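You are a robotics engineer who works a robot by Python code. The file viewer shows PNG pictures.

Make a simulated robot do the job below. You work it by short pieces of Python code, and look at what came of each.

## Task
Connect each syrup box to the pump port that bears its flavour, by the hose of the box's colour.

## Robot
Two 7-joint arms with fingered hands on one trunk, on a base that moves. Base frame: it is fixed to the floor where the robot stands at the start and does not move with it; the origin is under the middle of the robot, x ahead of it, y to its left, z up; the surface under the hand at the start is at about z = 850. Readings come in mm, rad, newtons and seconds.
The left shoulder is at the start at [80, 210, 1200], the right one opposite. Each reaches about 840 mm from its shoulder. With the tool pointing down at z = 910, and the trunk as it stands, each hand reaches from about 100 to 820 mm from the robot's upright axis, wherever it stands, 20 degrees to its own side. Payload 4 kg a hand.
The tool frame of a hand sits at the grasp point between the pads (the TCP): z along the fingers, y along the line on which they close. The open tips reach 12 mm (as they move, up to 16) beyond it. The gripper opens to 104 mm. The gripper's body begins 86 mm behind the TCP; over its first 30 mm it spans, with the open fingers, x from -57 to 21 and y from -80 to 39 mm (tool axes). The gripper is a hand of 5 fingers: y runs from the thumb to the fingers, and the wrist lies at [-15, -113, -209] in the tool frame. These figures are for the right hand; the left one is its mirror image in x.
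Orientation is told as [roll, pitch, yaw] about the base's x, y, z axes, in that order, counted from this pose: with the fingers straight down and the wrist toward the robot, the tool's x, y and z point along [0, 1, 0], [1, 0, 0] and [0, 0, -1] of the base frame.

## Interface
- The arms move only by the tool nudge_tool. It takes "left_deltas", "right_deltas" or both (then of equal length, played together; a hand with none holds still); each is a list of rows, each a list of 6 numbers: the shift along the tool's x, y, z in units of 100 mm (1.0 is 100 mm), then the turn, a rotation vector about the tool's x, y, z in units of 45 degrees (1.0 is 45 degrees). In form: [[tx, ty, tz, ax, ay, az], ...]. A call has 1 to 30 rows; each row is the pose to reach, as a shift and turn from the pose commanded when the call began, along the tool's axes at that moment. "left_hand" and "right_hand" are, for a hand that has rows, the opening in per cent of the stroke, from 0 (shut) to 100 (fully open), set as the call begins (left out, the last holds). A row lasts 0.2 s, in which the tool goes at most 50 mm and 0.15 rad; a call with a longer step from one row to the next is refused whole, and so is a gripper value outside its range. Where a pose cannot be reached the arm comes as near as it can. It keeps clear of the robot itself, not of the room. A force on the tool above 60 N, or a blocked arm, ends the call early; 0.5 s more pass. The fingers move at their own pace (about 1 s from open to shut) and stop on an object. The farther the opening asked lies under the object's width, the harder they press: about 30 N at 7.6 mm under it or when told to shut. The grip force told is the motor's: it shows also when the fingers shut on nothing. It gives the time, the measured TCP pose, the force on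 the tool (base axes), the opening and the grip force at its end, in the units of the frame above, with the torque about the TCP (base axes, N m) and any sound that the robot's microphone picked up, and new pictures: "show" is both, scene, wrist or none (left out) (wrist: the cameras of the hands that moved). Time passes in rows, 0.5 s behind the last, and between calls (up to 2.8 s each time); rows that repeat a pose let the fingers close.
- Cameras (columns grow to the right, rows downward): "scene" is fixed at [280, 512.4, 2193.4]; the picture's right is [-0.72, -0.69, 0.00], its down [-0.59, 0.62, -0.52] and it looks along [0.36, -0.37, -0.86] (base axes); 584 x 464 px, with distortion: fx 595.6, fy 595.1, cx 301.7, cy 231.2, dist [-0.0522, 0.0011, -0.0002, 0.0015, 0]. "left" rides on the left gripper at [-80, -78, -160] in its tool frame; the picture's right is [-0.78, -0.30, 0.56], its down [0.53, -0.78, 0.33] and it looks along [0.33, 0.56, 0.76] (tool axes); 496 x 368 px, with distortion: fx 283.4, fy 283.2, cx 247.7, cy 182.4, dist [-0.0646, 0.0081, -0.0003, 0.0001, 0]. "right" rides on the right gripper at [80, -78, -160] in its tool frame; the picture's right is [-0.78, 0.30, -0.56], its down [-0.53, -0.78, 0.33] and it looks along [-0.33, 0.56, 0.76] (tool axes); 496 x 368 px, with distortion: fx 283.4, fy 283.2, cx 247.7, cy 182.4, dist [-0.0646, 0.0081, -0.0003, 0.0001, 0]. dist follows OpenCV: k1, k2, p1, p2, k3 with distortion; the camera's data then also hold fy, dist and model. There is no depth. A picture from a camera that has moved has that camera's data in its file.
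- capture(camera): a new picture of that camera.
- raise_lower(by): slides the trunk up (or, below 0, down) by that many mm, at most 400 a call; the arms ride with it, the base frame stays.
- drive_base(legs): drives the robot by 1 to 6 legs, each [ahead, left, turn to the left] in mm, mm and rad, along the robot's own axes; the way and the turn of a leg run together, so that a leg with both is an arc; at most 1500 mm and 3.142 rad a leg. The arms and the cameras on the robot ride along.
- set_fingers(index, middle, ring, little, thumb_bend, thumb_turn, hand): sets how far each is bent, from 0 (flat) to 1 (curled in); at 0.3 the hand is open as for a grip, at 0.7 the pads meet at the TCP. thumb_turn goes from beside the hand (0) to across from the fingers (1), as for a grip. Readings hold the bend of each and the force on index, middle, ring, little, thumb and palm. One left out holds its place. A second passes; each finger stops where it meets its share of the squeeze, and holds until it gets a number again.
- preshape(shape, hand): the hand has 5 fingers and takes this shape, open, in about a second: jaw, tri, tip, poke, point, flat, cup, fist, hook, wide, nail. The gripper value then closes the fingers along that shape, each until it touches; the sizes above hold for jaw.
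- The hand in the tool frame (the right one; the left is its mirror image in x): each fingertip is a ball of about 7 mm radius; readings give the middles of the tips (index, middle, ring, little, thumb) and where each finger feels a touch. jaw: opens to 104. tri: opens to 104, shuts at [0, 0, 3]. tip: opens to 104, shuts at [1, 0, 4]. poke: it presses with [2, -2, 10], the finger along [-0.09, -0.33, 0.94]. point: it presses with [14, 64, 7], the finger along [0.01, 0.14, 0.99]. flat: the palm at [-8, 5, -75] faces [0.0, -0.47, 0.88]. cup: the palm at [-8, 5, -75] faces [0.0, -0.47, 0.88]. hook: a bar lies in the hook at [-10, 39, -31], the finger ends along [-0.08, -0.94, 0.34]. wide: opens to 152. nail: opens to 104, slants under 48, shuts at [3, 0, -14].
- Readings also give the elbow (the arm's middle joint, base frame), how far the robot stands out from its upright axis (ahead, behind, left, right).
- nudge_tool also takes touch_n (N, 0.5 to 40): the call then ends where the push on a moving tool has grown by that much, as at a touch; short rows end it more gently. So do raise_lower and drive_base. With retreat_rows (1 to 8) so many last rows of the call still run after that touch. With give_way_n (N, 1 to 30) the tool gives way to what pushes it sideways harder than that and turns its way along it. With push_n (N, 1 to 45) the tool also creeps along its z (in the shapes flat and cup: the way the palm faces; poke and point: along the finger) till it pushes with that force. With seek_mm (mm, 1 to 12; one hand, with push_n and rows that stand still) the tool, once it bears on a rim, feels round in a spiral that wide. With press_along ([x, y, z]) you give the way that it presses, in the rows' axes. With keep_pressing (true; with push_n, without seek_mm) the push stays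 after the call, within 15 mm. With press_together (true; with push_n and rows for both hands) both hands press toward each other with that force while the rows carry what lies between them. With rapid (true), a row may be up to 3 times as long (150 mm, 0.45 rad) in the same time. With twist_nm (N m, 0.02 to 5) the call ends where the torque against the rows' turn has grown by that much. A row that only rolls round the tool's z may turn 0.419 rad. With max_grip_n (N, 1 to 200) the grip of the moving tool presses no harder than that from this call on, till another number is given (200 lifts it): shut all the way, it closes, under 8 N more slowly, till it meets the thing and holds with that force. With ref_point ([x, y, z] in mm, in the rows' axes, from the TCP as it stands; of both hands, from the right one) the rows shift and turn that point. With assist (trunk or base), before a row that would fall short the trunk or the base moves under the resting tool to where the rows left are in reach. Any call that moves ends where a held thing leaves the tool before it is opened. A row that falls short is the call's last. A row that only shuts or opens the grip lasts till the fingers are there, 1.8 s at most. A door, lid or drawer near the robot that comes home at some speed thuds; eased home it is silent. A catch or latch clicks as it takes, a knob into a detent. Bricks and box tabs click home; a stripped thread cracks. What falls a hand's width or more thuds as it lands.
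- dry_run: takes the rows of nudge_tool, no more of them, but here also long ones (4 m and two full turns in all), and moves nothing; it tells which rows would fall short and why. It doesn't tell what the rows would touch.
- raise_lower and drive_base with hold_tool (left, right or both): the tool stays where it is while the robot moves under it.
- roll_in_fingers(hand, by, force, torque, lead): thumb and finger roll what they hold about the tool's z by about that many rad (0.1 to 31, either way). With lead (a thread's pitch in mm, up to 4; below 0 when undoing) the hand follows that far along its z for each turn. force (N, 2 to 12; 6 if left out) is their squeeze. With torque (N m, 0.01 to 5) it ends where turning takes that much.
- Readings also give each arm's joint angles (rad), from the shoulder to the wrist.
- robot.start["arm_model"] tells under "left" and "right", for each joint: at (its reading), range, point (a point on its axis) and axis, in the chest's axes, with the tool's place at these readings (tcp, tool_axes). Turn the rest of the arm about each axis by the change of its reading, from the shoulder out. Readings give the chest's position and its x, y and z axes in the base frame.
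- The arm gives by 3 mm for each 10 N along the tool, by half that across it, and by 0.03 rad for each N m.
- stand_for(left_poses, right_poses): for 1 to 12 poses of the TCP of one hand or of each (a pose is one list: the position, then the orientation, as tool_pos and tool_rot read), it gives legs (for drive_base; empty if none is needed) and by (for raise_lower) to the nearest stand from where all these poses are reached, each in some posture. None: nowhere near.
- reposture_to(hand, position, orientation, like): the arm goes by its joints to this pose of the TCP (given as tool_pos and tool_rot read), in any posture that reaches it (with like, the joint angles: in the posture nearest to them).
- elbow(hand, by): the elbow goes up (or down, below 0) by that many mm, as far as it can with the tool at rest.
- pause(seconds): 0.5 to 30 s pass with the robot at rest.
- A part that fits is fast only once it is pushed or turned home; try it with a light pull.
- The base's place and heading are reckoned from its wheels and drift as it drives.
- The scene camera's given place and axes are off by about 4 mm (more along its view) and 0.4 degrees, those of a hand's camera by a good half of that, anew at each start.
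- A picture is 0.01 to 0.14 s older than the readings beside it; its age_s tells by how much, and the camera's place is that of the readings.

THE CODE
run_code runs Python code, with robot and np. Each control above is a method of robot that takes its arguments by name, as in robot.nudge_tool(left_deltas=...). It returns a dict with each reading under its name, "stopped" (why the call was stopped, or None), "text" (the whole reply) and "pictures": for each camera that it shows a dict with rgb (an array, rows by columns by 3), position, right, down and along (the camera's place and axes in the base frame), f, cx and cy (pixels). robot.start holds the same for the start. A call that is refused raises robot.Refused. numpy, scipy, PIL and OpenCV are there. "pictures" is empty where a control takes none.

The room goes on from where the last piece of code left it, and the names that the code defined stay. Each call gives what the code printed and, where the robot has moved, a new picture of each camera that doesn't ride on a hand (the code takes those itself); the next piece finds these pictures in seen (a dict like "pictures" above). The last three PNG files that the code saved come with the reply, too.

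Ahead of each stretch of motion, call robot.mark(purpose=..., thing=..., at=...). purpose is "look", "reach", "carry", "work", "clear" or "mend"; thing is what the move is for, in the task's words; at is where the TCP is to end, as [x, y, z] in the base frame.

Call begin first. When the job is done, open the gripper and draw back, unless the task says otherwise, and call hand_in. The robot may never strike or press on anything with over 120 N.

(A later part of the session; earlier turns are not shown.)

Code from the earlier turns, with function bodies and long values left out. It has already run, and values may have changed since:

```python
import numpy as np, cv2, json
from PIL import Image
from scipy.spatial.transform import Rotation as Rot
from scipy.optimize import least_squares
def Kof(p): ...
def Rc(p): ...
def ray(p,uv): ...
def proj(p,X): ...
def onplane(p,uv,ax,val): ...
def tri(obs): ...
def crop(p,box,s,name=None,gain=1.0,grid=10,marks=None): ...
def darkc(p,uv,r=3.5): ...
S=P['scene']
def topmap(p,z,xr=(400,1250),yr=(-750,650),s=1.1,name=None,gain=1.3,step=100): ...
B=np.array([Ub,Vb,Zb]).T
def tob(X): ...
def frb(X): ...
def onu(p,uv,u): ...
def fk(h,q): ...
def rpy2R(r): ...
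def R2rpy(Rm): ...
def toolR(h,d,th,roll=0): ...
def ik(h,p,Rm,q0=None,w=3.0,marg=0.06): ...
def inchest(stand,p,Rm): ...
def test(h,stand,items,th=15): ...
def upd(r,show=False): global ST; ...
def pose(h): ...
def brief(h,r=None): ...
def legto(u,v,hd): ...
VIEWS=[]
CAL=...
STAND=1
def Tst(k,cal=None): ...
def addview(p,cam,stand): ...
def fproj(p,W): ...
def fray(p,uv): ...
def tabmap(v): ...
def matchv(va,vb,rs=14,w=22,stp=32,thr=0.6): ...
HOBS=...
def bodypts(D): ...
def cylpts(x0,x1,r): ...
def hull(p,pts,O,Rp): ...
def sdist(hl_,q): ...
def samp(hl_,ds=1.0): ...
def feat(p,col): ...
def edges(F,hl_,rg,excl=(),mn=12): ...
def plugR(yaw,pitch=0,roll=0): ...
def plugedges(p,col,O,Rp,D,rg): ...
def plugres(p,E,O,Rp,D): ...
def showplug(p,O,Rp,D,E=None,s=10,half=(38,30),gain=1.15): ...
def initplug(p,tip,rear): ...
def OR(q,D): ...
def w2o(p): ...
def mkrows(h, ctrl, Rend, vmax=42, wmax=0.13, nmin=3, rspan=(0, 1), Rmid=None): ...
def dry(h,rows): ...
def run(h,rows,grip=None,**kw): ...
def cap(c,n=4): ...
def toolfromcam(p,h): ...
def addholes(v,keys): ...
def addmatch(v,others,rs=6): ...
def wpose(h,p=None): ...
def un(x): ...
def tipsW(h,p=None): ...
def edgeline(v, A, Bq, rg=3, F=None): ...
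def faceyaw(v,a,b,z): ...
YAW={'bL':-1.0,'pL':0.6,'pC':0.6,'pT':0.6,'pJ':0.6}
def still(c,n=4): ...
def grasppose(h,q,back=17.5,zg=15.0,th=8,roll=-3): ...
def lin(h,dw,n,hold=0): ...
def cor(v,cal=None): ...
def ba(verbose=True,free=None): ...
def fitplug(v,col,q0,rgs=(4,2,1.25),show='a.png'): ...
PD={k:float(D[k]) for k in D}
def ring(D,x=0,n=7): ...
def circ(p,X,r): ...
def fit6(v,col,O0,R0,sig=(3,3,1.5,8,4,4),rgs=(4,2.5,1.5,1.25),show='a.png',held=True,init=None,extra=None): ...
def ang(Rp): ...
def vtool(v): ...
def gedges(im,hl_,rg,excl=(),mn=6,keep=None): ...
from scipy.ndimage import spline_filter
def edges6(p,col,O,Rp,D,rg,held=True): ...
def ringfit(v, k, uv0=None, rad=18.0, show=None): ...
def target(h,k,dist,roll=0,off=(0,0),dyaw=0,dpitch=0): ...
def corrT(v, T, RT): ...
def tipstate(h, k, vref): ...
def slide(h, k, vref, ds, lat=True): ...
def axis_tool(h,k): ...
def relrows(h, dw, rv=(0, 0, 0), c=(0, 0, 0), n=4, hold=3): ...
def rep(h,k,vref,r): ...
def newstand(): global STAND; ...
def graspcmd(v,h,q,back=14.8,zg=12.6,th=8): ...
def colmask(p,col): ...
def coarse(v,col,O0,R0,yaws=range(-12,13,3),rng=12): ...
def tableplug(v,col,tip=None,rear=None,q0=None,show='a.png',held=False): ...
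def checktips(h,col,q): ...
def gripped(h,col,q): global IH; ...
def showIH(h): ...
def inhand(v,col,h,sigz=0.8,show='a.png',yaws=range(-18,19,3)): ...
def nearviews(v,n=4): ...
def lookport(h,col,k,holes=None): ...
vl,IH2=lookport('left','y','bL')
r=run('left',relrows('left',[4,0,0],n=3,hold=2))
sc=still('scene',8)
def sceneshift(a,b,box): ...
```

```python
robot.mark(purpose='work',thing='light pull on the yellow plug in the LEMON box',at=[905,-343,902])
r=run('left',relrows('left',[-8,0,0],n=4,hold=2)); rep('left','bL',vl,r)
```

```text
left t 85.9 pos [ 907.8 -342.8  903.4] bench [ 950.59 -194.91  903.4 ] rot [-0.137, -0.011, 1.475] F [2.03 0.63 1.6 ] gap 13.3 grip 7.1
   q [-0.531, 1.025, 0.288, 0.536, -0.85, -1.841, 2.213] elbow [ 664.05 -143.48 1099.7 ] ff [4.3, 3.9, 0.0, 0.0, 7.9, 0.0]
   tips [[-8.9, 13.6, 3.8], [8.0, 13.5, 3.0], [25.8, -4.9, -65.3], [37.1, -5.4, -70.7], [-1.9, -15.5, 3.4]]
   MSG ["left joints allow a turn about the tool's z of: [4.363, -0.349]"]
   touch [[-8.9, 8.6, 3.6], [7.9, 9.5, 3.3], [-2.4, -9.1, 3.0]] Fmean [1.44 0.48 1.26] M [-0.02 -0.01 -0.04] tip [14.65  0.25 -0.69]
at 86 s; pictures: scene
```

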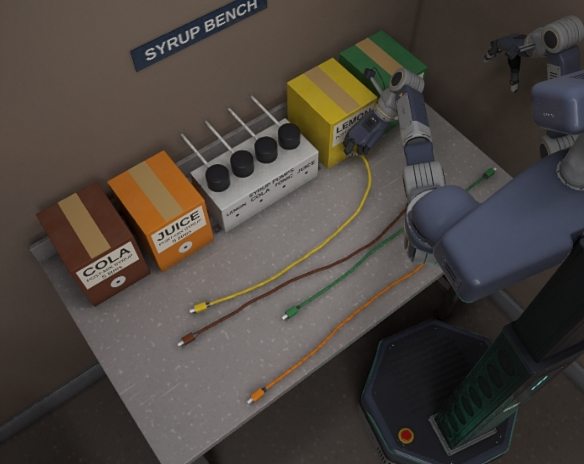

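```python
r=run('left',relrows('left',[-2.5,0,0],n=2,hold=2)); rep('left','bL',vl,r)
```

```text
left t 87.2 pos [ 906.8 -343.8  903.3] bench [ 949.76 -196.06  903.3 ] rot [-0.139, -0.011, 1.475] F [4.32 0.19 0.1 ] gap 14.5 grip 11.5
   q [-0.534, 1.018, 0.288, 0.548, -0.85, -1.845, 2.211] elbow [ 659.66 -143.88 1098.2 ] ff [5.9, 5.5, 0.1, 0.1, 11.6, 0.1]
   tips [[-8.9, 13.6, 3.8], [8.8, 14.0, 3.5], [25.8, -4.9, -65.3], [37.1, -5.4, -70.7], [-2.1, -13.5, 3.1]]
   MSG ["left joints allow a turn about the tool's z of: [4.363, -0.349]"]
   touch [[-8.4, 9.1, 4.2], [10.0, 9.2, 2.7], [-1.6, -8.3, 3.3]] Fmean [4.29 0.17 0.21] M [-0.    0.01 -0.05] tip [13.64  0.37 -1.17]
at 87 s; pictures: scene
```

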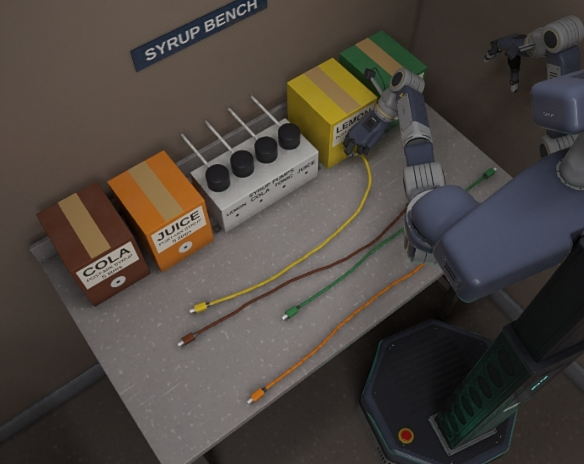

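```python
robot.mark(purpose='clear',thing='yellow plug in the LEMON box',at=w2o(frb([860,-205,935])).round().tolist())
r=run('left',relrows('left',[0.5,0,0],n=1,hold=1),grip=34)
tp,Rt=wpose('left')
T=frb([858,-205,935]); RT=toolR('left',plugR(-25)[:,0],8,0)
r=run('left',mkrows('left',[tp+frb([-8,0,35]),frb([900,-200,940]),T],RT,vmax=28,rspan=(0.3,1)))
```

```text
left t 89.1 pos [ 905.6 -343.   902.7] bench [ 948.45 -195.45  902.7 ] rot [-0.137, -0.011, 1.477] F [-0.1  -0.02  0.  ] gap 34.8 grip 0.1
   q [-0.534, 1.018, 0.288, 0.55, -0.85, -1.848, 2.211] elbow [ 658.9  -142.28 1094.3 ] ff [0.0, 0.1, 0.0, 0.1, 0.0, 0.0]
   tips [[-9.3, 24.9, 5.0], [8.3, 23.9, 4.3], [25.2, -7.1, -55.7], [35.7, -8.1, -62.5], [-0.2, -25.6, 2.9]]
   MSG ["left joints allow a turn about the tool's z of: [4.363, -0.349]"]
left t 91.1 pos [ 819.6 -340.8  934.8] bench [ 863.18 -206.88  934.8 ] rot [-0.141, -0.002, 0.973] F [-0.2  -0.64  0.7 ] gap 34.9 grip 0.0
   q [-0.714, 0.618, 0.152, 1.326, -0.806, -1.951, 1.689] elbow [ 578.2  -98.8 1016.2] ff [0.0, 0.0, 0.1, 0.0, 0.0, 0.0]
   tips [[-9.3, 24.9, 5.0], [8.3, 23.9, 4.3], [25.2, -7.1, -55.7], [35.7, -8.1, -62.5], [-0.2, -25.6, 2.9]]
   MSG ["left joints allow a turn about the tool's z of: [5.236, -1.745]"]
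at 91 s; pictures: scene
```

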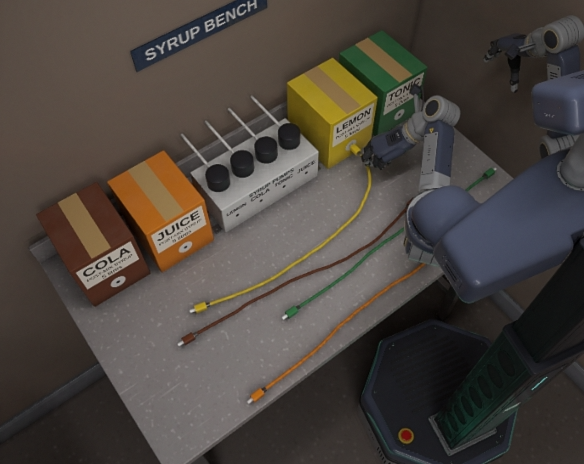

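```python
vm=addview(still('left'),'left',STAND); addmatch(vm,nearviews(vm),rs=6); ba(False)
crop(vm['p'],(0,0,496,368),3,'b.png',1.3,grid=50,marks=[fproj(cor(vm),CAL['H']['bL'])])
def seat(v,k,col,show='a.png'):
    p=cor(v); Ra=plugR(YAW[k]); Image.fromarray(showplug(p,CAL['H'][k],Ra,dict(PD,pl=0.1),s=10,half=(55,45),gain=1.5)).save(show)
seat(vm,'bL','y')
```

```text
at 91 s; pictures: b.png, a.png
```

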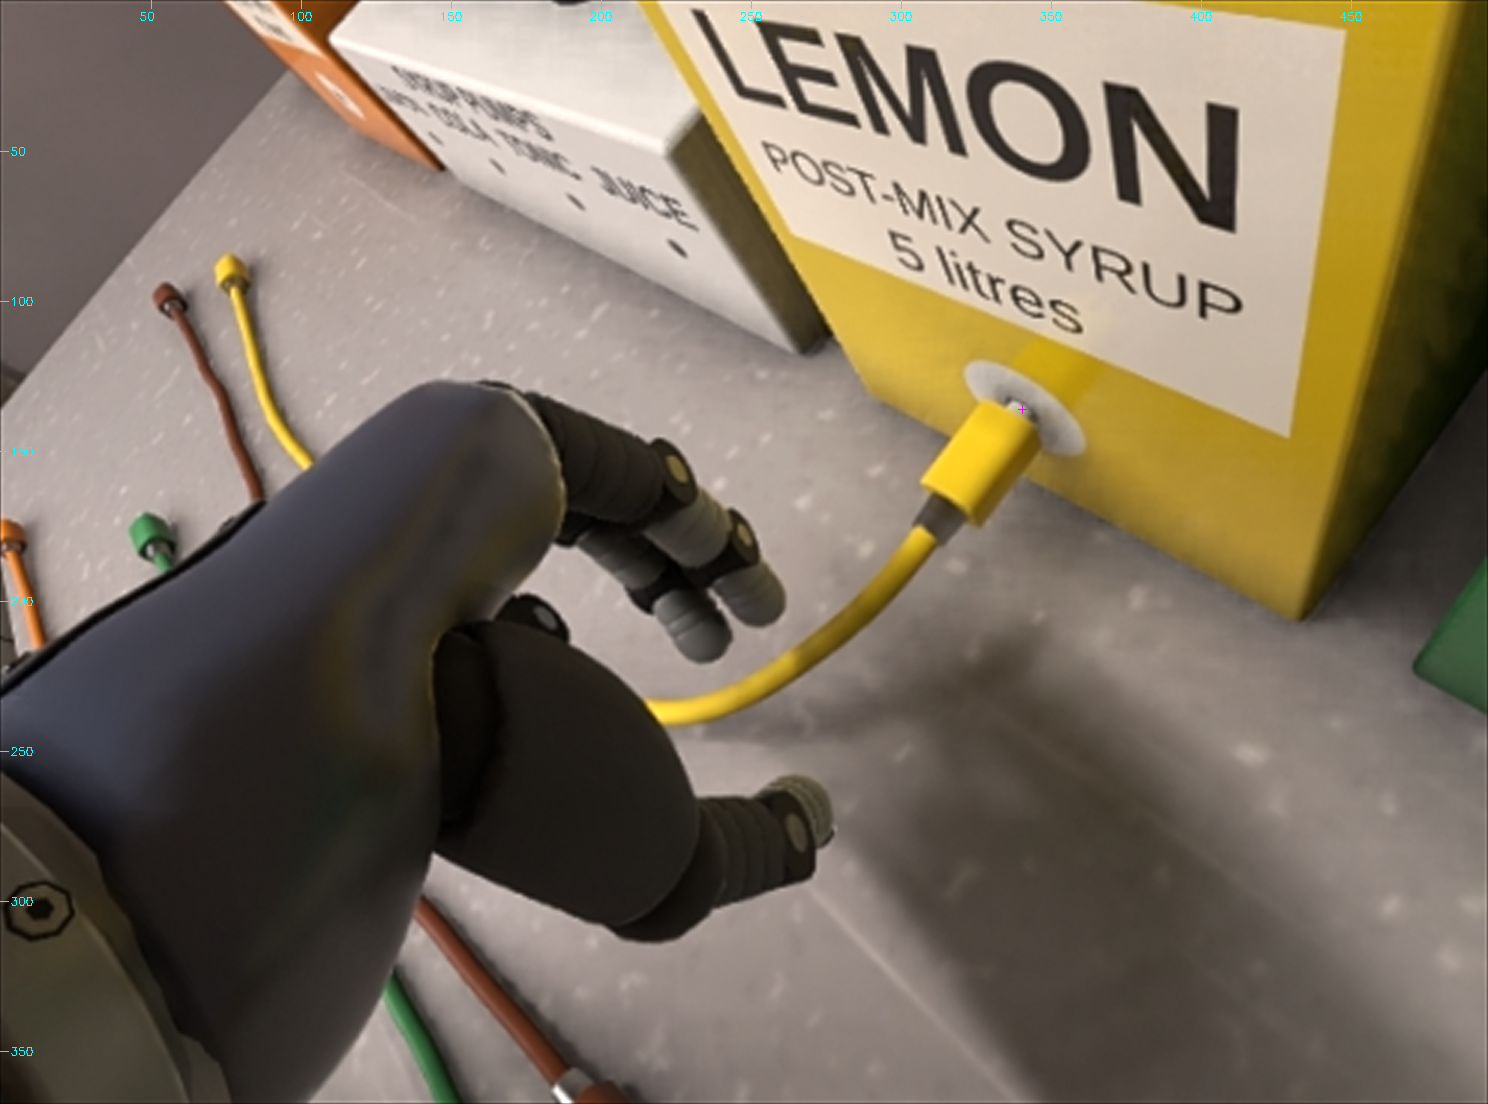

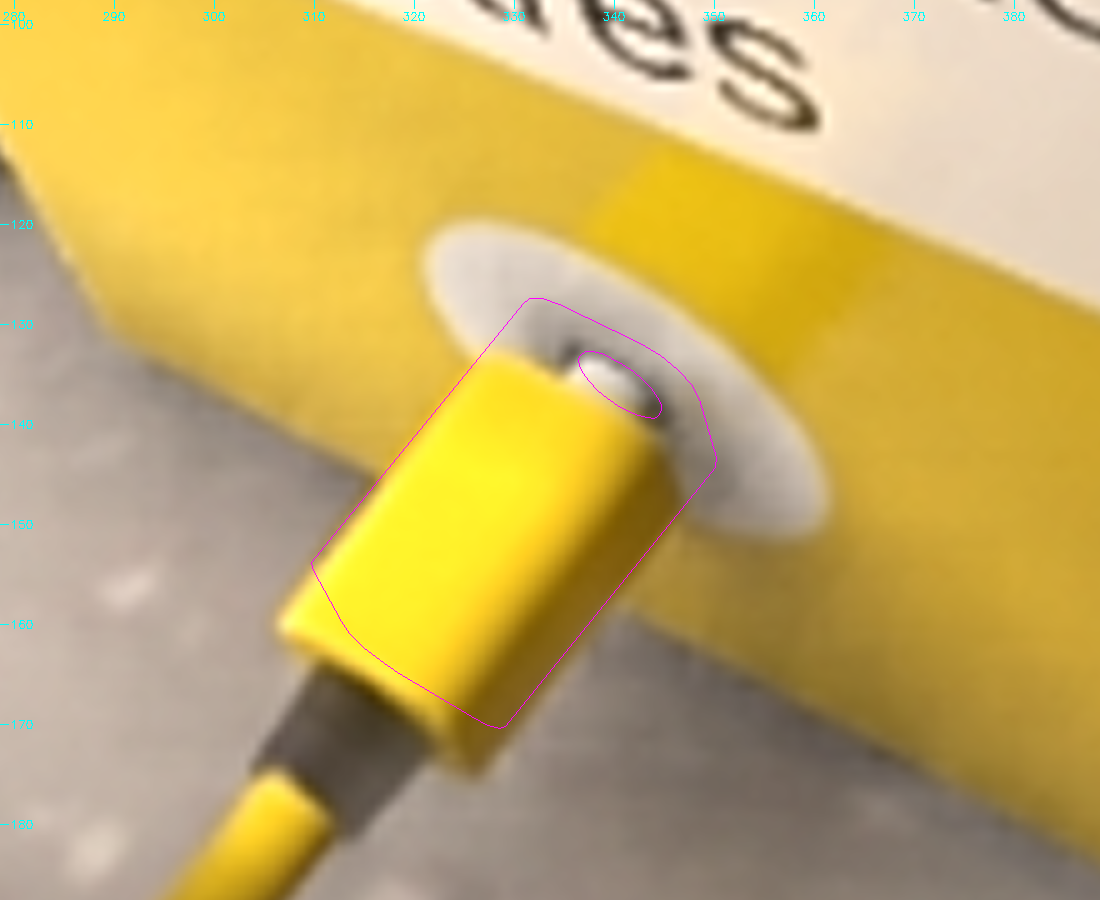

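```python
def seatfit(v,k,col,show='a.png',g0=3):
    Ra=plugR(YAW[k]); H0=CAL['H'][k]; p=cor(v); D=dict(PD); best=None
    im=np.asarray(p['rgb'],float); im=np.stack([spline_filter(im[...,c],3) for c in range(3)],-1)
    def ps(x): Rp=Ra@Rot.from_euler('ZYX',x[1:4],degrees=True).as_matrix(); return H0-x[0]*Rp[:,0]+Ra@np.r_[0,x[4:6]],Rp
    for g in (0,2,4,6):
        x=np.array([g,0,0,0,0,0.])
        for rg in(2.5,1.5,1.25):
            O,Rp=ps(x); hb=hull(p,bodypts(D),O,Rp); E=gedges(im,hb,rg,[(hull(p,cylpts(-D['L']-14,-D['L'],6),O,Rp),1.5)],mn=10)
            s=least_squares(lambda x:np.r_[sdist(hull(p,bodypts(D),*ps(x)),E)/0.7,x[1:]/[2,2,8,.7,.7]],x,loss='soft_l1',f_scale=0.6); x=s.x
        sc_=(abs(s.fun[:-5])<0.6).sum()
        if best is None or sc_>best[0]: best=(sc_,x,E)
    _,x,E=best; print(k,'gap %.1f'%x[0],'angles',x[1:4],'off',x[4:],'inliers',best[0],len(E)); O,Rp=ps(x)
    if show: Image.fromarray(showplug(p,O,Rp,dict(PD,pl=0.1),(E,E[:0]),s=10,half=(50,40),gain=1.3)).save(show)
    return O,Rp,x[0]
O,Rp,gap=seatfit(vm,'bL','y')
Ra=plugR(YAW['bL']); RT=toolR('left',Ra[:,0],9,0)
T=CAL['H']['bL']-(gap+17.0)*Ra[:,0]+[0,0,3.6]+0.8*Ra[:,1]
IH=(RT.T@(CAL['H']['bL']-gap*Ra[:,0]-T),RT.T@Ra)
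T,RT=corrT(vm,T,RT)
robot.mark(purpose='mend',thing='push the yellow plug fully home in the LEMON box',at=w2o(T).round().tolist())
r=run('left',mkrows('left',[T+frb([-30,0,40]),T+frb([-4,0,35]),T],RT,vmax=24,rspan=(0,0.6))); rep('left','bL',vm,r)
```

```text
bL gap 4.8 angles [ 0.52 -2.53 -0.25] off [-0.01 -0.06] inliers 98 104
left t 93.2 pos [ 901.5 -339.6  902.4] bench [ 943.86 -192.75  902.4 ] rot [-0.15, 0.002, 1.413] F [0.25 0.34 0.2 ] gap 34.9 grip 0.0
   q [-0.553, 0.944, 0.271, 0.679, -0.841, -1.847, 2.133] elbow [ 648.85 -136.5  1078.7 ] ff [0.1, 0.0, 0.1, 0.1, 0.0, 0.0]
   tips [[-9.3, 24.9, 5.0], [8.3, 23.9, 4.3], [25.2, -7.1, -55.7], [35.7, -8.1, -62.5], [-0.2, -25.6, 2.9]]
   MSG ["left joints allow a turn about the tool's z of: [4.538, -0.698]"]
   touch [] Fmean None M [-0.01  0.03  0.01] tip [ 7.99  1.4  -1.99]
at 93 s; pictures: scene, a.png
```

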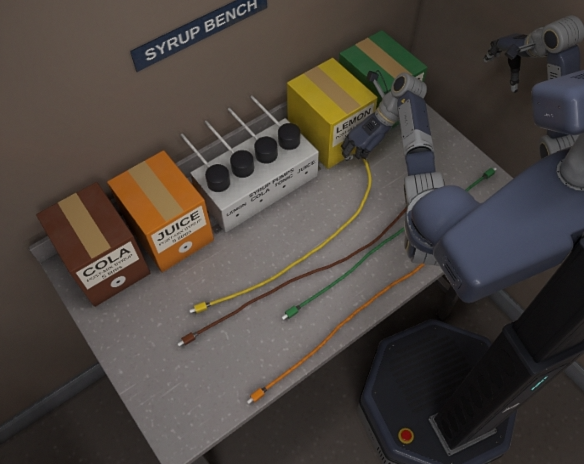

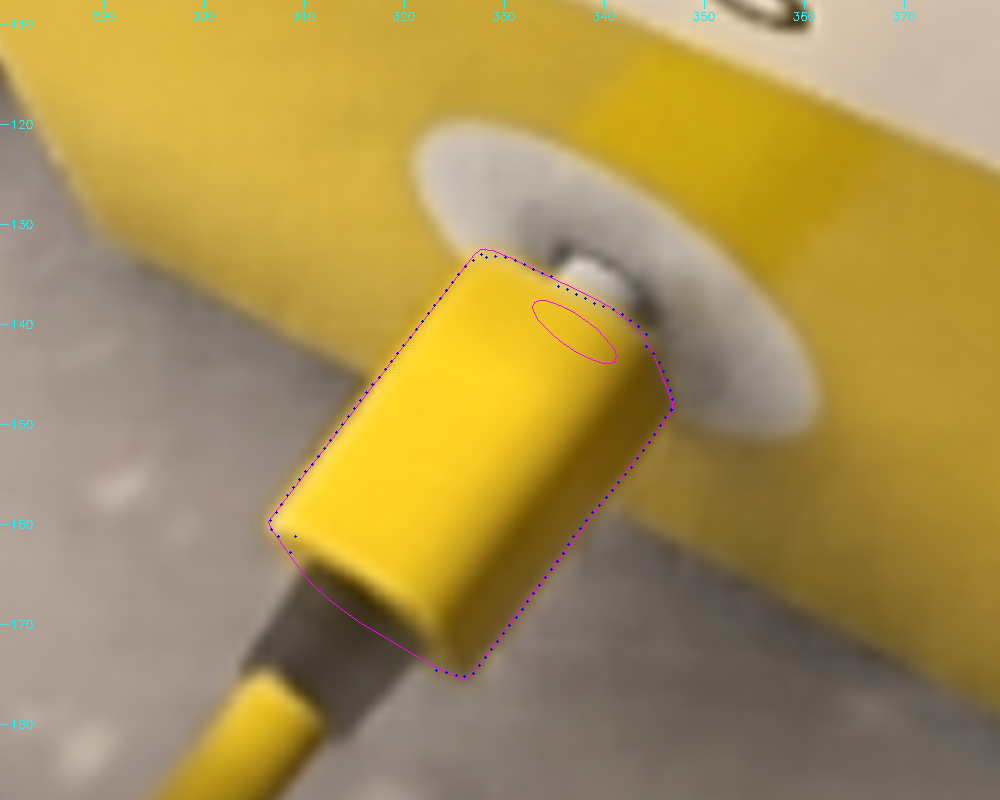

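```python
r=run('left',relrows('left',[0.3,-1.0,0.8],n=2,hold=6),grip=7); rep('left','bL',vm,r)
r=run('left',relrows('left',[12,0,0],n=8,hold=2)); rep('left','bL',vm,r)
```

```text
left t 95.7 pos [ 901.4 -340.7  904.5] bench [ 943.94 -193.85  904.5 ] rot [-0.15, 0.002, 1.413] F [-0.7  -0.72 -0.1 ] gap 14.0 grip 26.4
   q [-0.555, 0.944, 0.269, 0.682, -0.841, -1.85, 2.131] elbow [ 647.23 -138.99 1077.6 ] ff [12.1, 10.8, 0.0, 0.1, 23.4, 0.0]
   tips [[-8.1, 13.4, 3.5], [9.5, 14.2, 2.7], [24.9, -4.4, -65.8], [36.4, -5.8, -70.9], [-0.3, -13.9, 1.9]]
   MSG ["left joints allow a turn about the tool's z of: [4.538, -0.698]"]
   touch [[-8.0, 8.7, 4.0], [8.8, 9.0, 2.4], [0.0, -9.1, 2.2]] Fmean [-0.61 -0.29  0.2 ] M [-0.01  0.01 -0.05] tip [ 7.82  0.41 -1.32]
left t 97.8 pos [ 905.3 -342.5  903.5] bench [ 948.07 -195.01  903.5 ] rot [-0.136, -0.004, 1.42] F [-16.86   1.55   0.9 ] gap 13.9 grip 26.9
   q [-0.534, 0.983, 0.271, 0.607, -0.838, -1.833, 2.143] elbow [ 655.18 -137.41 1087.6 ] ff [11.8, 13.6, 0.0, 0.0, 24.7, 0.0]
   tips [[-9.0, 13.3, 3.1], [7.3, 12.4, 3.1], [24.9, -4.4, -65.8], [36.4, -5.8, -70.9], [3.3, -12.5, 2.9]]
   MSG ["left joints allow a turn about the tool's z of: [4.363, -0.524]"]
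   touch [[-8.0, 8.8, 3.0], [8.4, 8.6, 2.9], [3.2, -9.0, 1.7]] Fmean [-17.74   0.99   0.76] M [-0.01  0.01  0.1 ] tip [12.62  3.45 -1.21]
at 98 s; pictures: scene
```

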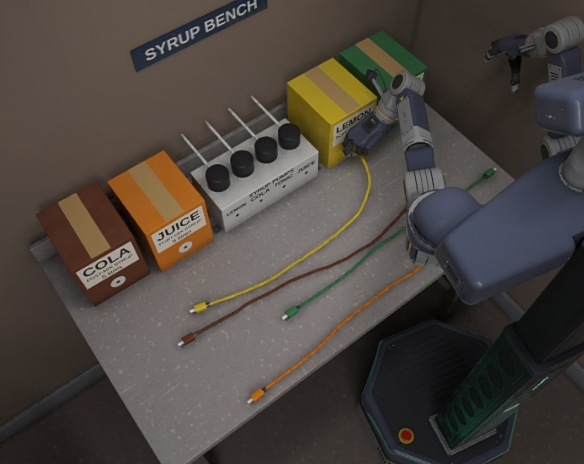

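```python
r=run('left',relrows('left',[5,0,0],n=4,hold=2)); rep('left','bL',vm,r)
print('lemon top',sceneshift(S,still('scene',6),(283,55,345,118)))
```

```text
left t 99.5 pos [ 910.6 -342.   904.2] bench [ 953.23 -193.68  904.2 ] rot [-0.136, -0.004, 1.419] F [-18.56   0.77   2.7 ] gap 14.6 grip 30.0
   q [-0.522, 1.005, 0.269, 0.565, -0.838, -1.817, 2.154] elbow [ 660.8  -140.86 1096.3 ] ff [12.9, 13.0, 0.0, 0.0, 26.5, 0.0]
   tips [[-6.2, 12.5, 3.1], [11.1, 13.9, 2.8], [24.9, -4.4, -65.8], [36.4, -5.8, -70.9], [7.7, -13.4, 1.0]]
   MSG ["left joints allow a turn about the tool's z of: [4.189, -0.349]"]
   touch [[-5.4, 8.6, 2.8], [10.6, 10.6, 3.5], [8.4, -7.9, 0.9]] Fmean [-19.05   0.68   2.51] M [0.03 0.04 0.12] tip [17.06  1.57 -1.82]
lemon top (array([-0.06, -0.02], dtype=float32), 0.999)
at 99 s; pictures: scene
```

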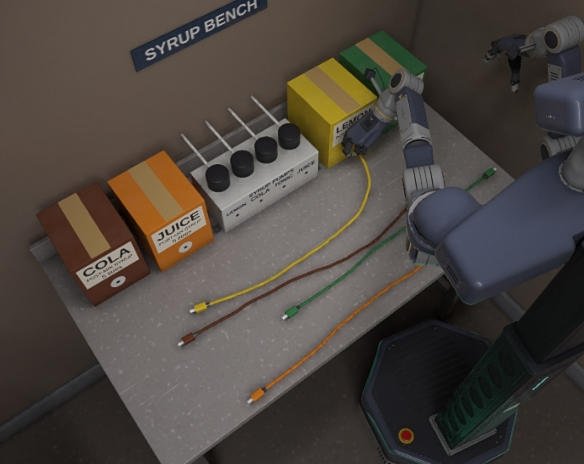

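```python
robot.mark(purpose='clear',thing='yellow plug in the LEMON box',at=w2o(frb([860,-205,935])).round().tolist())
r=run('left',relrows('left',[-11,0,0],n=3,hold=1)); rep('left','bL',vm,r)
r=run('left',relrows('left',[0,0,0],n=1,hold=0),grip=34)
tp,Rt=wpose('left')
T=frb([858,-205,935]); RT=toolR('left',plugR(-25)[:,0],8,0)
r=run('left',mkrows('left',[tp+frb([-8,0,35]),frb([900,-200,940]),T],RT,vmax=28,rspan=(0.3,1)))
```

```text
left t 100.6 pos [ 907.3 -341.9  904.5] bench [ 949.95 -194.1   904.5 ] rot [-0.153, 0.003, 1.415] F [ 1.81 -1.84 -0.5 ] gap 14.0 grip 26.5
   q [-0.543, 0.962, 0.267, 0.653, -0.84, -1.836, 2.136] elbow [ 653.07 -138.15 1084.7 ] ff [12.2, 10.5, 0.0, 0.0, 23.3, 0.0]
   tips [[-7.5, 13.1, 3.2], [8.7, 14.7, 3.6], [24.9, -4.4, -65.8], [36.4, -5.8, -70.9], [5.9, -12.6, 1.0]]
   MSG ["left joints allow a turn about the tool's z of: [4.538, -0.524]"]
   touch [[-7.6, 9.1, 2.9], [8.6, 9.6, 2.5], [4.5, -9.0, 1.8]] Fmean None M [-0.02 -0.    0.01] tip [13.79  0.67 -1.78]
left t 102.1 pos [ 907.1 -341.3  904.3] bench [ 949.66 -193.54  904.3 ] rot [-0.151, 0.001, 1.415] F [ 0.26  0.24 -0.2 ] gap 34.8 grip 0.1
   q [-0.543, 0.962, 0.267, 0.654, -0.84, -1.838, 2.135] elbow [ 650.56 -140.17 1084.4 ] ff [0.0, 0.0, 0.0, 0.1, 0.0, 0.0]
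   tips [[-8.4, 24.1, 4.0], [8.3, 24.7, 4.1], [25.2, -7.6, -57.2], [36.3, -7.0, -62.6], [1.0, -25.8, 2.8]]
   MSG ["left joints allow a turn about the tool's z of: [4.538, -0.524]"]
left t 103.8 pos [ 818.8 -341.4  935. ] bench [ 862.49 -207.6   935.  ] rot [-0.14, -0.006, 0.977] F [-0.79 -0.13 -0.3 ] gap 35.0 grip 0.1
   q [-0.71, 0.618, 0.143, 1.326, -0.805, -1.957, 1.693] elbow [ 579.65 -100.89 1014.5 ] ff [0.1, 0.0, 0.1, 0.0, 0.0, 0.1]
   tips [[-8.4, 24.1, 4.0], [8.3, 24.7, 4.1], [24.6, -7.1, -54.8], [36.2, -8.0, -61.1], [1.0, -25.8, 2.8]]
   MSG ["left joints allow a turn about the tool's z of: [5.236, -1.745]"]
at 104 s; pictures: scene
```

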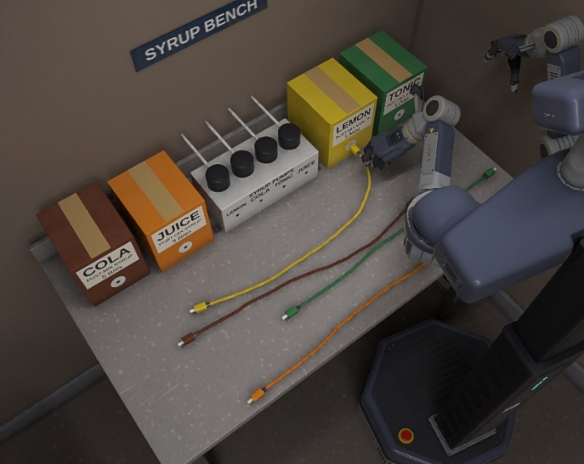

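```python
vn=addview(still('left'),'left',STAND); addmatch(vn,[vm['i'],vl['i'],0],rs=6); ba(False)
O,Rp,gap=seatfit(vn,'bL','y')
Image.fromarray(np.hstack([crop(vm['p'],(295,105,375,190),9,gain=1.2),crop(vn['p'],(295,105,375,190),9,gain=1.2)])).save('b.png')
```

```text
bL gap 4.3 angles [-1.51 -0.14 -0.64] off [0.24 0.1 ] inliers 95 103
at 104 s; pictures: a.png, b.png
```

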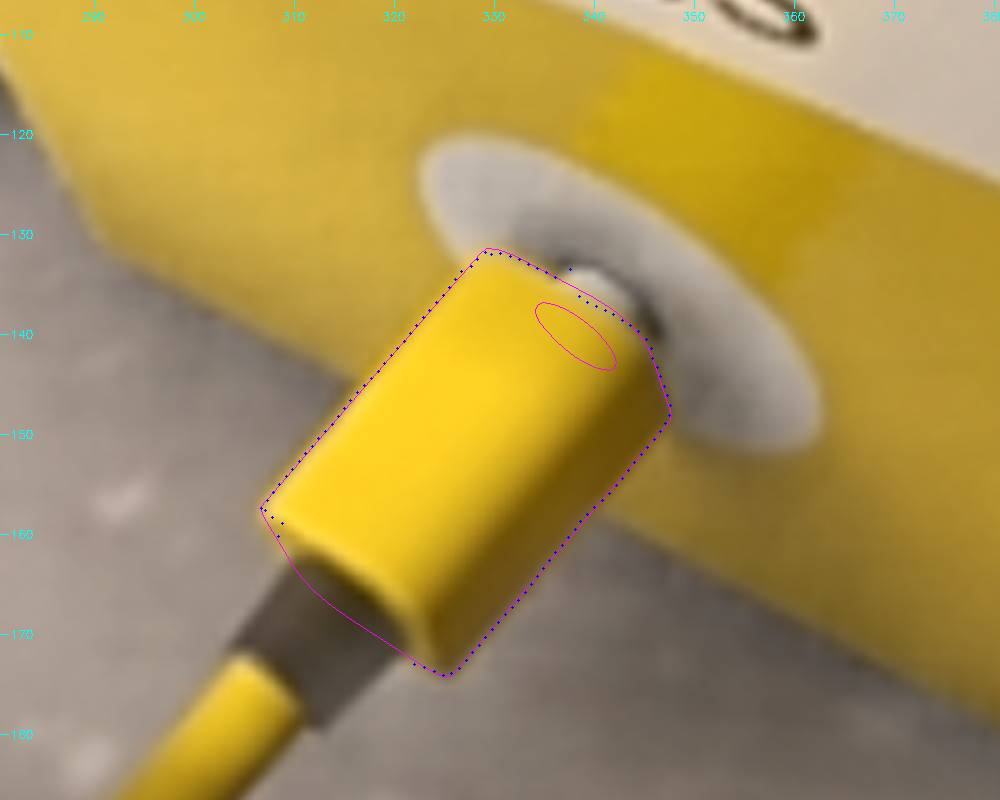

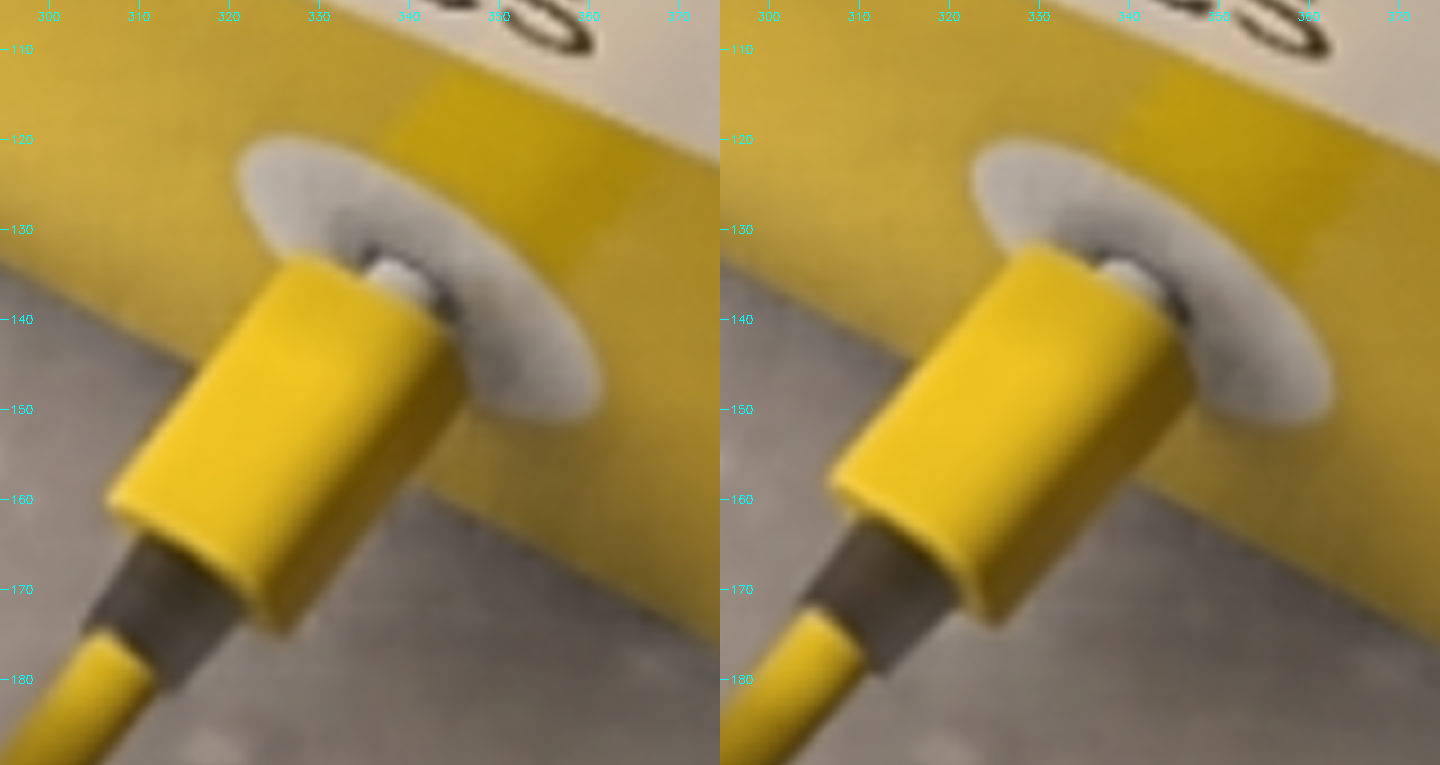

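```python
sc=still('scene',8); pSc=cor(dict(VIEWS[0],p=sc))
def benchmap(p,z,name=None,s=1.25,gain=1.3,curves=()):
    us=np.arange(1020,480,-1/s); vs=np.arange(680,-540,-1/s); V,U=np.meshgrid(vs,us)
    uv=fproj(p,np.stack([U,V,np.full_like(U,z)],-1)@B.T).astype(np.float32)
    out=cv2.remap(np.clip(np.asarray(p['rgb'],np.float32)*gain,0,255).astype(np.uint8),uv[...,0],uv[...,1],cv2.INTER_CUBIC)
    for g in range(500,1020,100): r=int((1020-g)*s); out[r,::4]=(0,255,255); cv2.putText(out,str(g),(2,r-2),0,0.45,(0,255,255),1)
    for g in range(-500,680,100): c=int((680-g)*s); out[::4,c]=(0,255,255); cv2.putText(out,str(g),(c+2,12),0,0.45,(0,255,255),1)
    for cv,colr in curves: cv2.polylines(out,[np.c_[(680-cv[:,1])*s,(1020-cv[:,0])*s].round().astype(np.int32)],False,colr,1,cv2.LINE_AA)
    if name: Image.fromarray(out).save(name)
    return out
from scipy.optimize import minimize
def simrod(X0,path,ell,lift=7,fixed_end=False):
    # X0: nodes from the held end; path: (u,v,heading of the pin); ell: friction length
    X=X0.copy(); n=len(X)-1; ds=np.linalg.norm(np.diff(X,axis=0),axis=1); th=np.unwrap(np.arctan2(*np.diff(X,axis=0).T[::-1]))
    f=np.ones(n+1)*ds.mean()/ell**3; f[-1]*=4; f[:lift]*=np.linspace(0,0.7,lift)
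    for u,v,a in path:
        t0=np.radians(a+180); t0+=2*np.pi*np.round((th[0]-t0)/(2*np.pi)); Xp=X.copy()
        def E(t):
            t=np.r_[t0,t]; d=np.c_[np.cos(t),np.sin(t)]*ds[:,None]; Y=np.r_[[[u,v]],[u,v]+np.cumsum(d,0)]
            k=np.diff(t); e=(k**2/ds[1:]).sum()/2; g=np.zeros(n); g[1:]+=k/ds[1:]; g[:-1]-=k/ds[1:]
            D=Y-Xp; r=np.sqrt((D**2).sum(1)+0.05); e+=(f*r).sum(); G=f[:,None]*D/r[:,None]; Gs=np.cumsum(G[::-1],0)[::-1][1:]
            g+=Gs[:,0]*-d[:,1]+Gs[:,1]*d[:,0]; return e*1e3,g[1:]*1e3
        th=np.r_[t0,minimize(E,th[1:],jac=True,method='BFGS').x]; X=np.r_[[[u,v]],[u,v]+np.cumsum(np.c_[np.cos(th),np.sin(th)]*ds[:,None],0)]
    return X
def line(a,b,n=30): return np.linspace(a,b,n+1)
def pth(ws,n=12): return np.concatenate([np.linspace(a,b,n+1)[1:] for a,b in zip(ws[:-1],ws[1:])])
Y0=line((780,-130),(826,545)); cvs=[]
for ell,c in((60,(255,0,0)),(100,(255,0,255)),(160,(0,0,255))):
    cvs.append((simrod(Y0,pth([(780,-130,-94),(860,-195,0),(920,-196,0)]),ell),c))
benchmap(pSc,855,'a.png',curves=cvs);
```

```text
at 104 s; pictures: a.png
```

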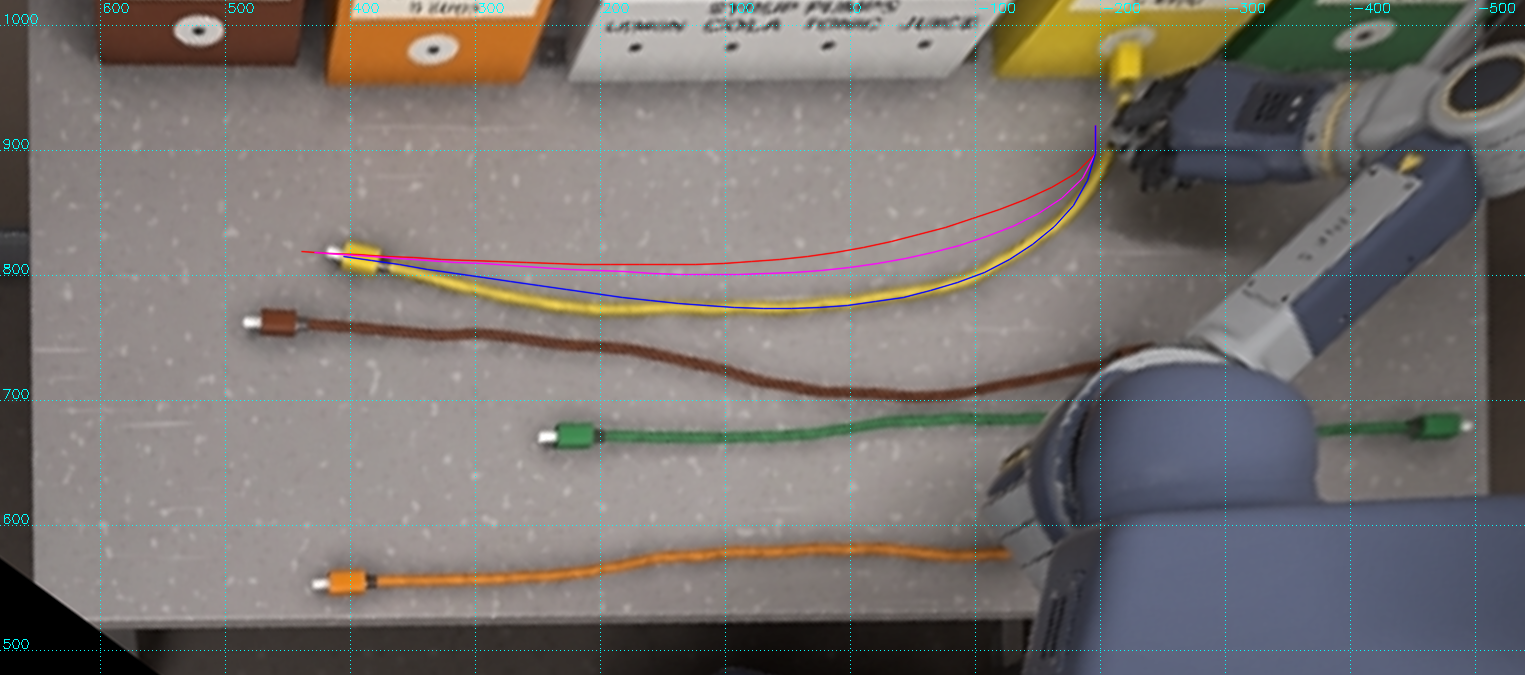

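```python
def resamp(pts,n=30):
    pts=np.array(pts,float); s=np.r_[0,np.cumsum(np.linalg.norm(np.diff(pts,axis=0),axis=1))]; t=np.linspace(0,s[-1],n+1); return np.c_[np.interp(t,s,pts[:,0]),np.interp(t,s,pts[:,1])]
B0=resamp([(737,-205),(720,-160),(703,-60),(712,50),(738,170),(755,350),(762,470)])
cvs=[]
for ws,c in (([(737,-205,-95),(830,-120,-60),(860,110,0),(918,110,0)],(255,0,0)),
             ([(737,-205,-95),(890,-100,-20),(890,110,30),(880,110,0),(918,110,0)],(255,0,255)),
             ([(737,-205,-95),(880,-130,20),(900,0,70),(890,110,60),(870,110,0),(918,110,0)],(0,0,255))):
    X=simrod(B0,pth(ws),160); cvs.append((X,c)); print(X[:,0].min(),X[-1])
    X1=simrod(B0,pth(ws[:-1]),160); print('  before the last leg',X1[:,0].min(),X1[-1])
X=simrod(B0[::-1]*1.0,pth([(762,470,88),(860,523,0),(930,523,0)]),160); cvs.append((X,(0,255,0))); print(X[-1])
benchmap(pSc,855,'a.png',curves=cvs);
```

```text
635.783062524195 [796.05 535.36]
  before the last leg 618.6947987770415 [794.09 536.33]
620.4206932459041 [779.89 497.31]
  before the last leg 616.3294237319478 [778.71 498.19]
601.2030057546008 [769.31 454.86]
  before the last leg 595.0120212478869 [768.96 455.86]
[723.4  -69.99]
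at 104 s; pictures: a.png
```

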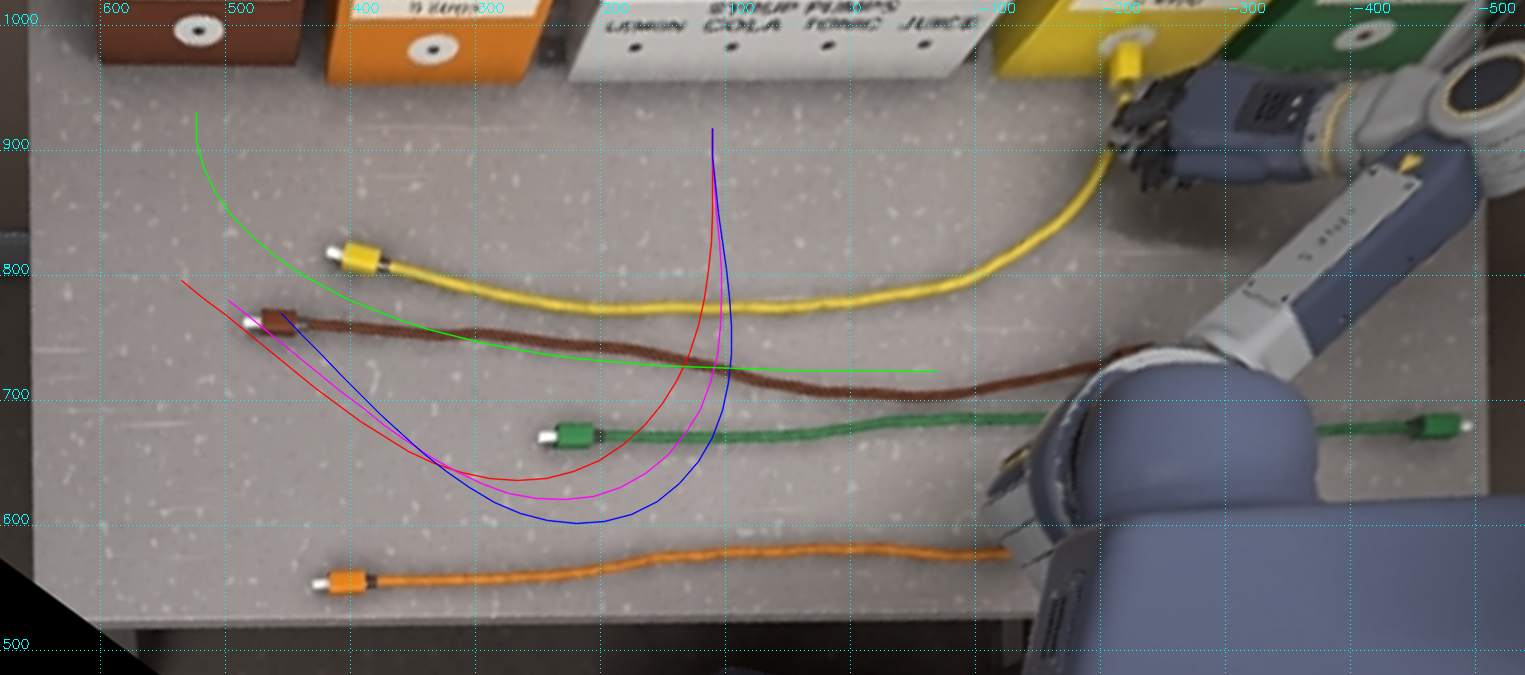

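```python
p=cor(vn); crop(vn['p'],(120,280,240,368),8,'b.png',1.4)
sc_=colmask(p,'b'); 
a=tob(onplane(p,(190,362),2,CAL['zt']+8)); b=tob(onplane(p,(165,332),2,CAL['zt']+5)); print(a,b)
qb=np.array([737,-243,-85.])
g,Rg=graspcmd(vn,'left',qb)
robot.mark(purpose='reach',thing='right plug of the brown hose',at=w2o(g).round().tolist())
tp,Rt=wpose('left'); rows=mkrows('left',[g+frb([30,0,70]),g+[0,0,32]],Rg); dry('left',rows); r=run('left',rows)
```

```text
[ 726.23 -201.    858.96] [ 717.89 -159.42  855.96]
11 rows; dry: every row is in reach
left fingertips at the last pose, as now bent (base frame): [[718.0, -356.0, 893.0], [721.0, -338.0, 890.0], [690.0, -312.0, 946.0], [690.0, -300.0, 952.0], [669.0, -342.0, 892.0]]
left t 106.5 pos [ 695.4 -344.3  895.9] bench [ 741.1  -229.98  895.9 ] rot [-0.139, 0.003, -0.067] F [ 0.13 -0.18 -0.1 ] gap 35.0 grip 0.1
   q [-0.789, 0.042, -0.01, 1.916, -0.511, -1.534, 1.072] elbow [484.32  37.77 970.  ] ff [0.0, 0.0, 0.0, 0.0, 0.1, 0.1]
   tips [[-8.4, 24.1, 4.0], [8.3, 24.7, 4.1], [24.6, -7.1, -54.8], [36.2, -8.0, -61.1], [1.0, -25.8, 2.8]]
   MSG ["left joints allow a turn about the tool's z of: [4.712, -2.967]"]
at 106 s; pictures: scene, b.png
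```

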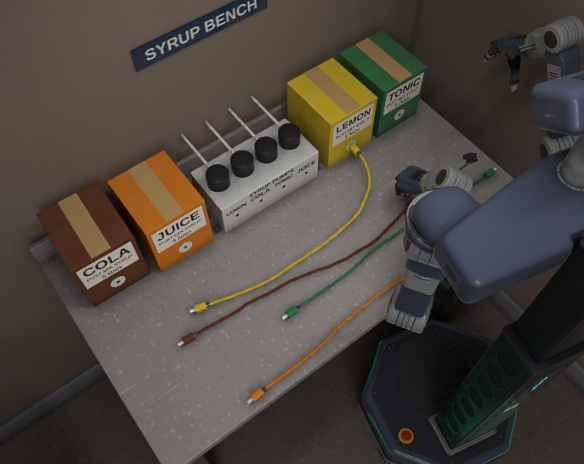

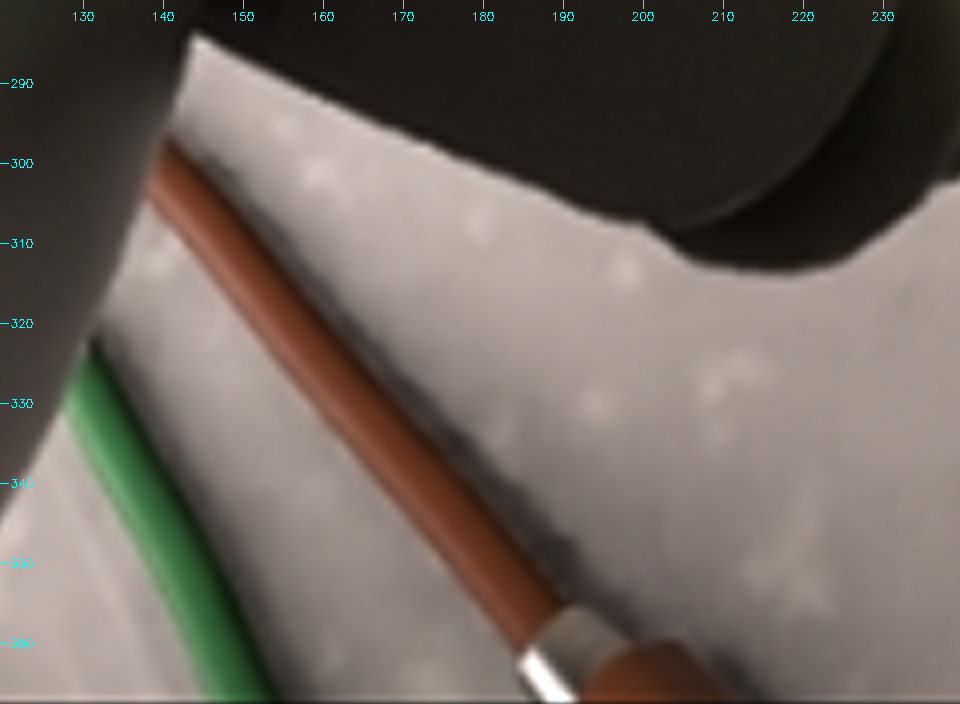

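```python
def hover(h,col,q,holes=()):
    v=addview(still(h),h,STAND); addmatch(v,nearviews(v),rs=8)
    for kk in holes: HOBS.append((v['i'],kk,ringfit(v,kk,rad=4.6)))
    ba(False); print('dv',CAL['dv'].get(v['i']))
    crop(v['p'],(0,0,496,368),3,'b.png',1.3,grid=50)
    O0,R0_=OR(q,PD); x=coarse(v,col,O0,R0_,yaws=range(-24,25,4),rng=28); q=np.r_[tob(O0+R0_@x[:3])[:2],q[2]+x[3]]
    return v,tableplug(v,col,q0=q)
vo,qb=hover('left','b',qb,holes=['pJ'])
```

```text
ring r 4.34 res 0.02
dv [ 0.19  0.18 -0.33 -0.68  0.78 -0.23]
fit6 d [ 1.73 -0.33  0.01 -2.1   0.61 -0.15] +- [0.31 0.3  0.69 0.86 1.15 1.3 ] n [55, 1, 19] res 0.33
plug [ 733.11 -238.36  -95.1 ] z 9.0 [ 0.61 -0.15]
at 106 s; pictures: b.png, a.png
```

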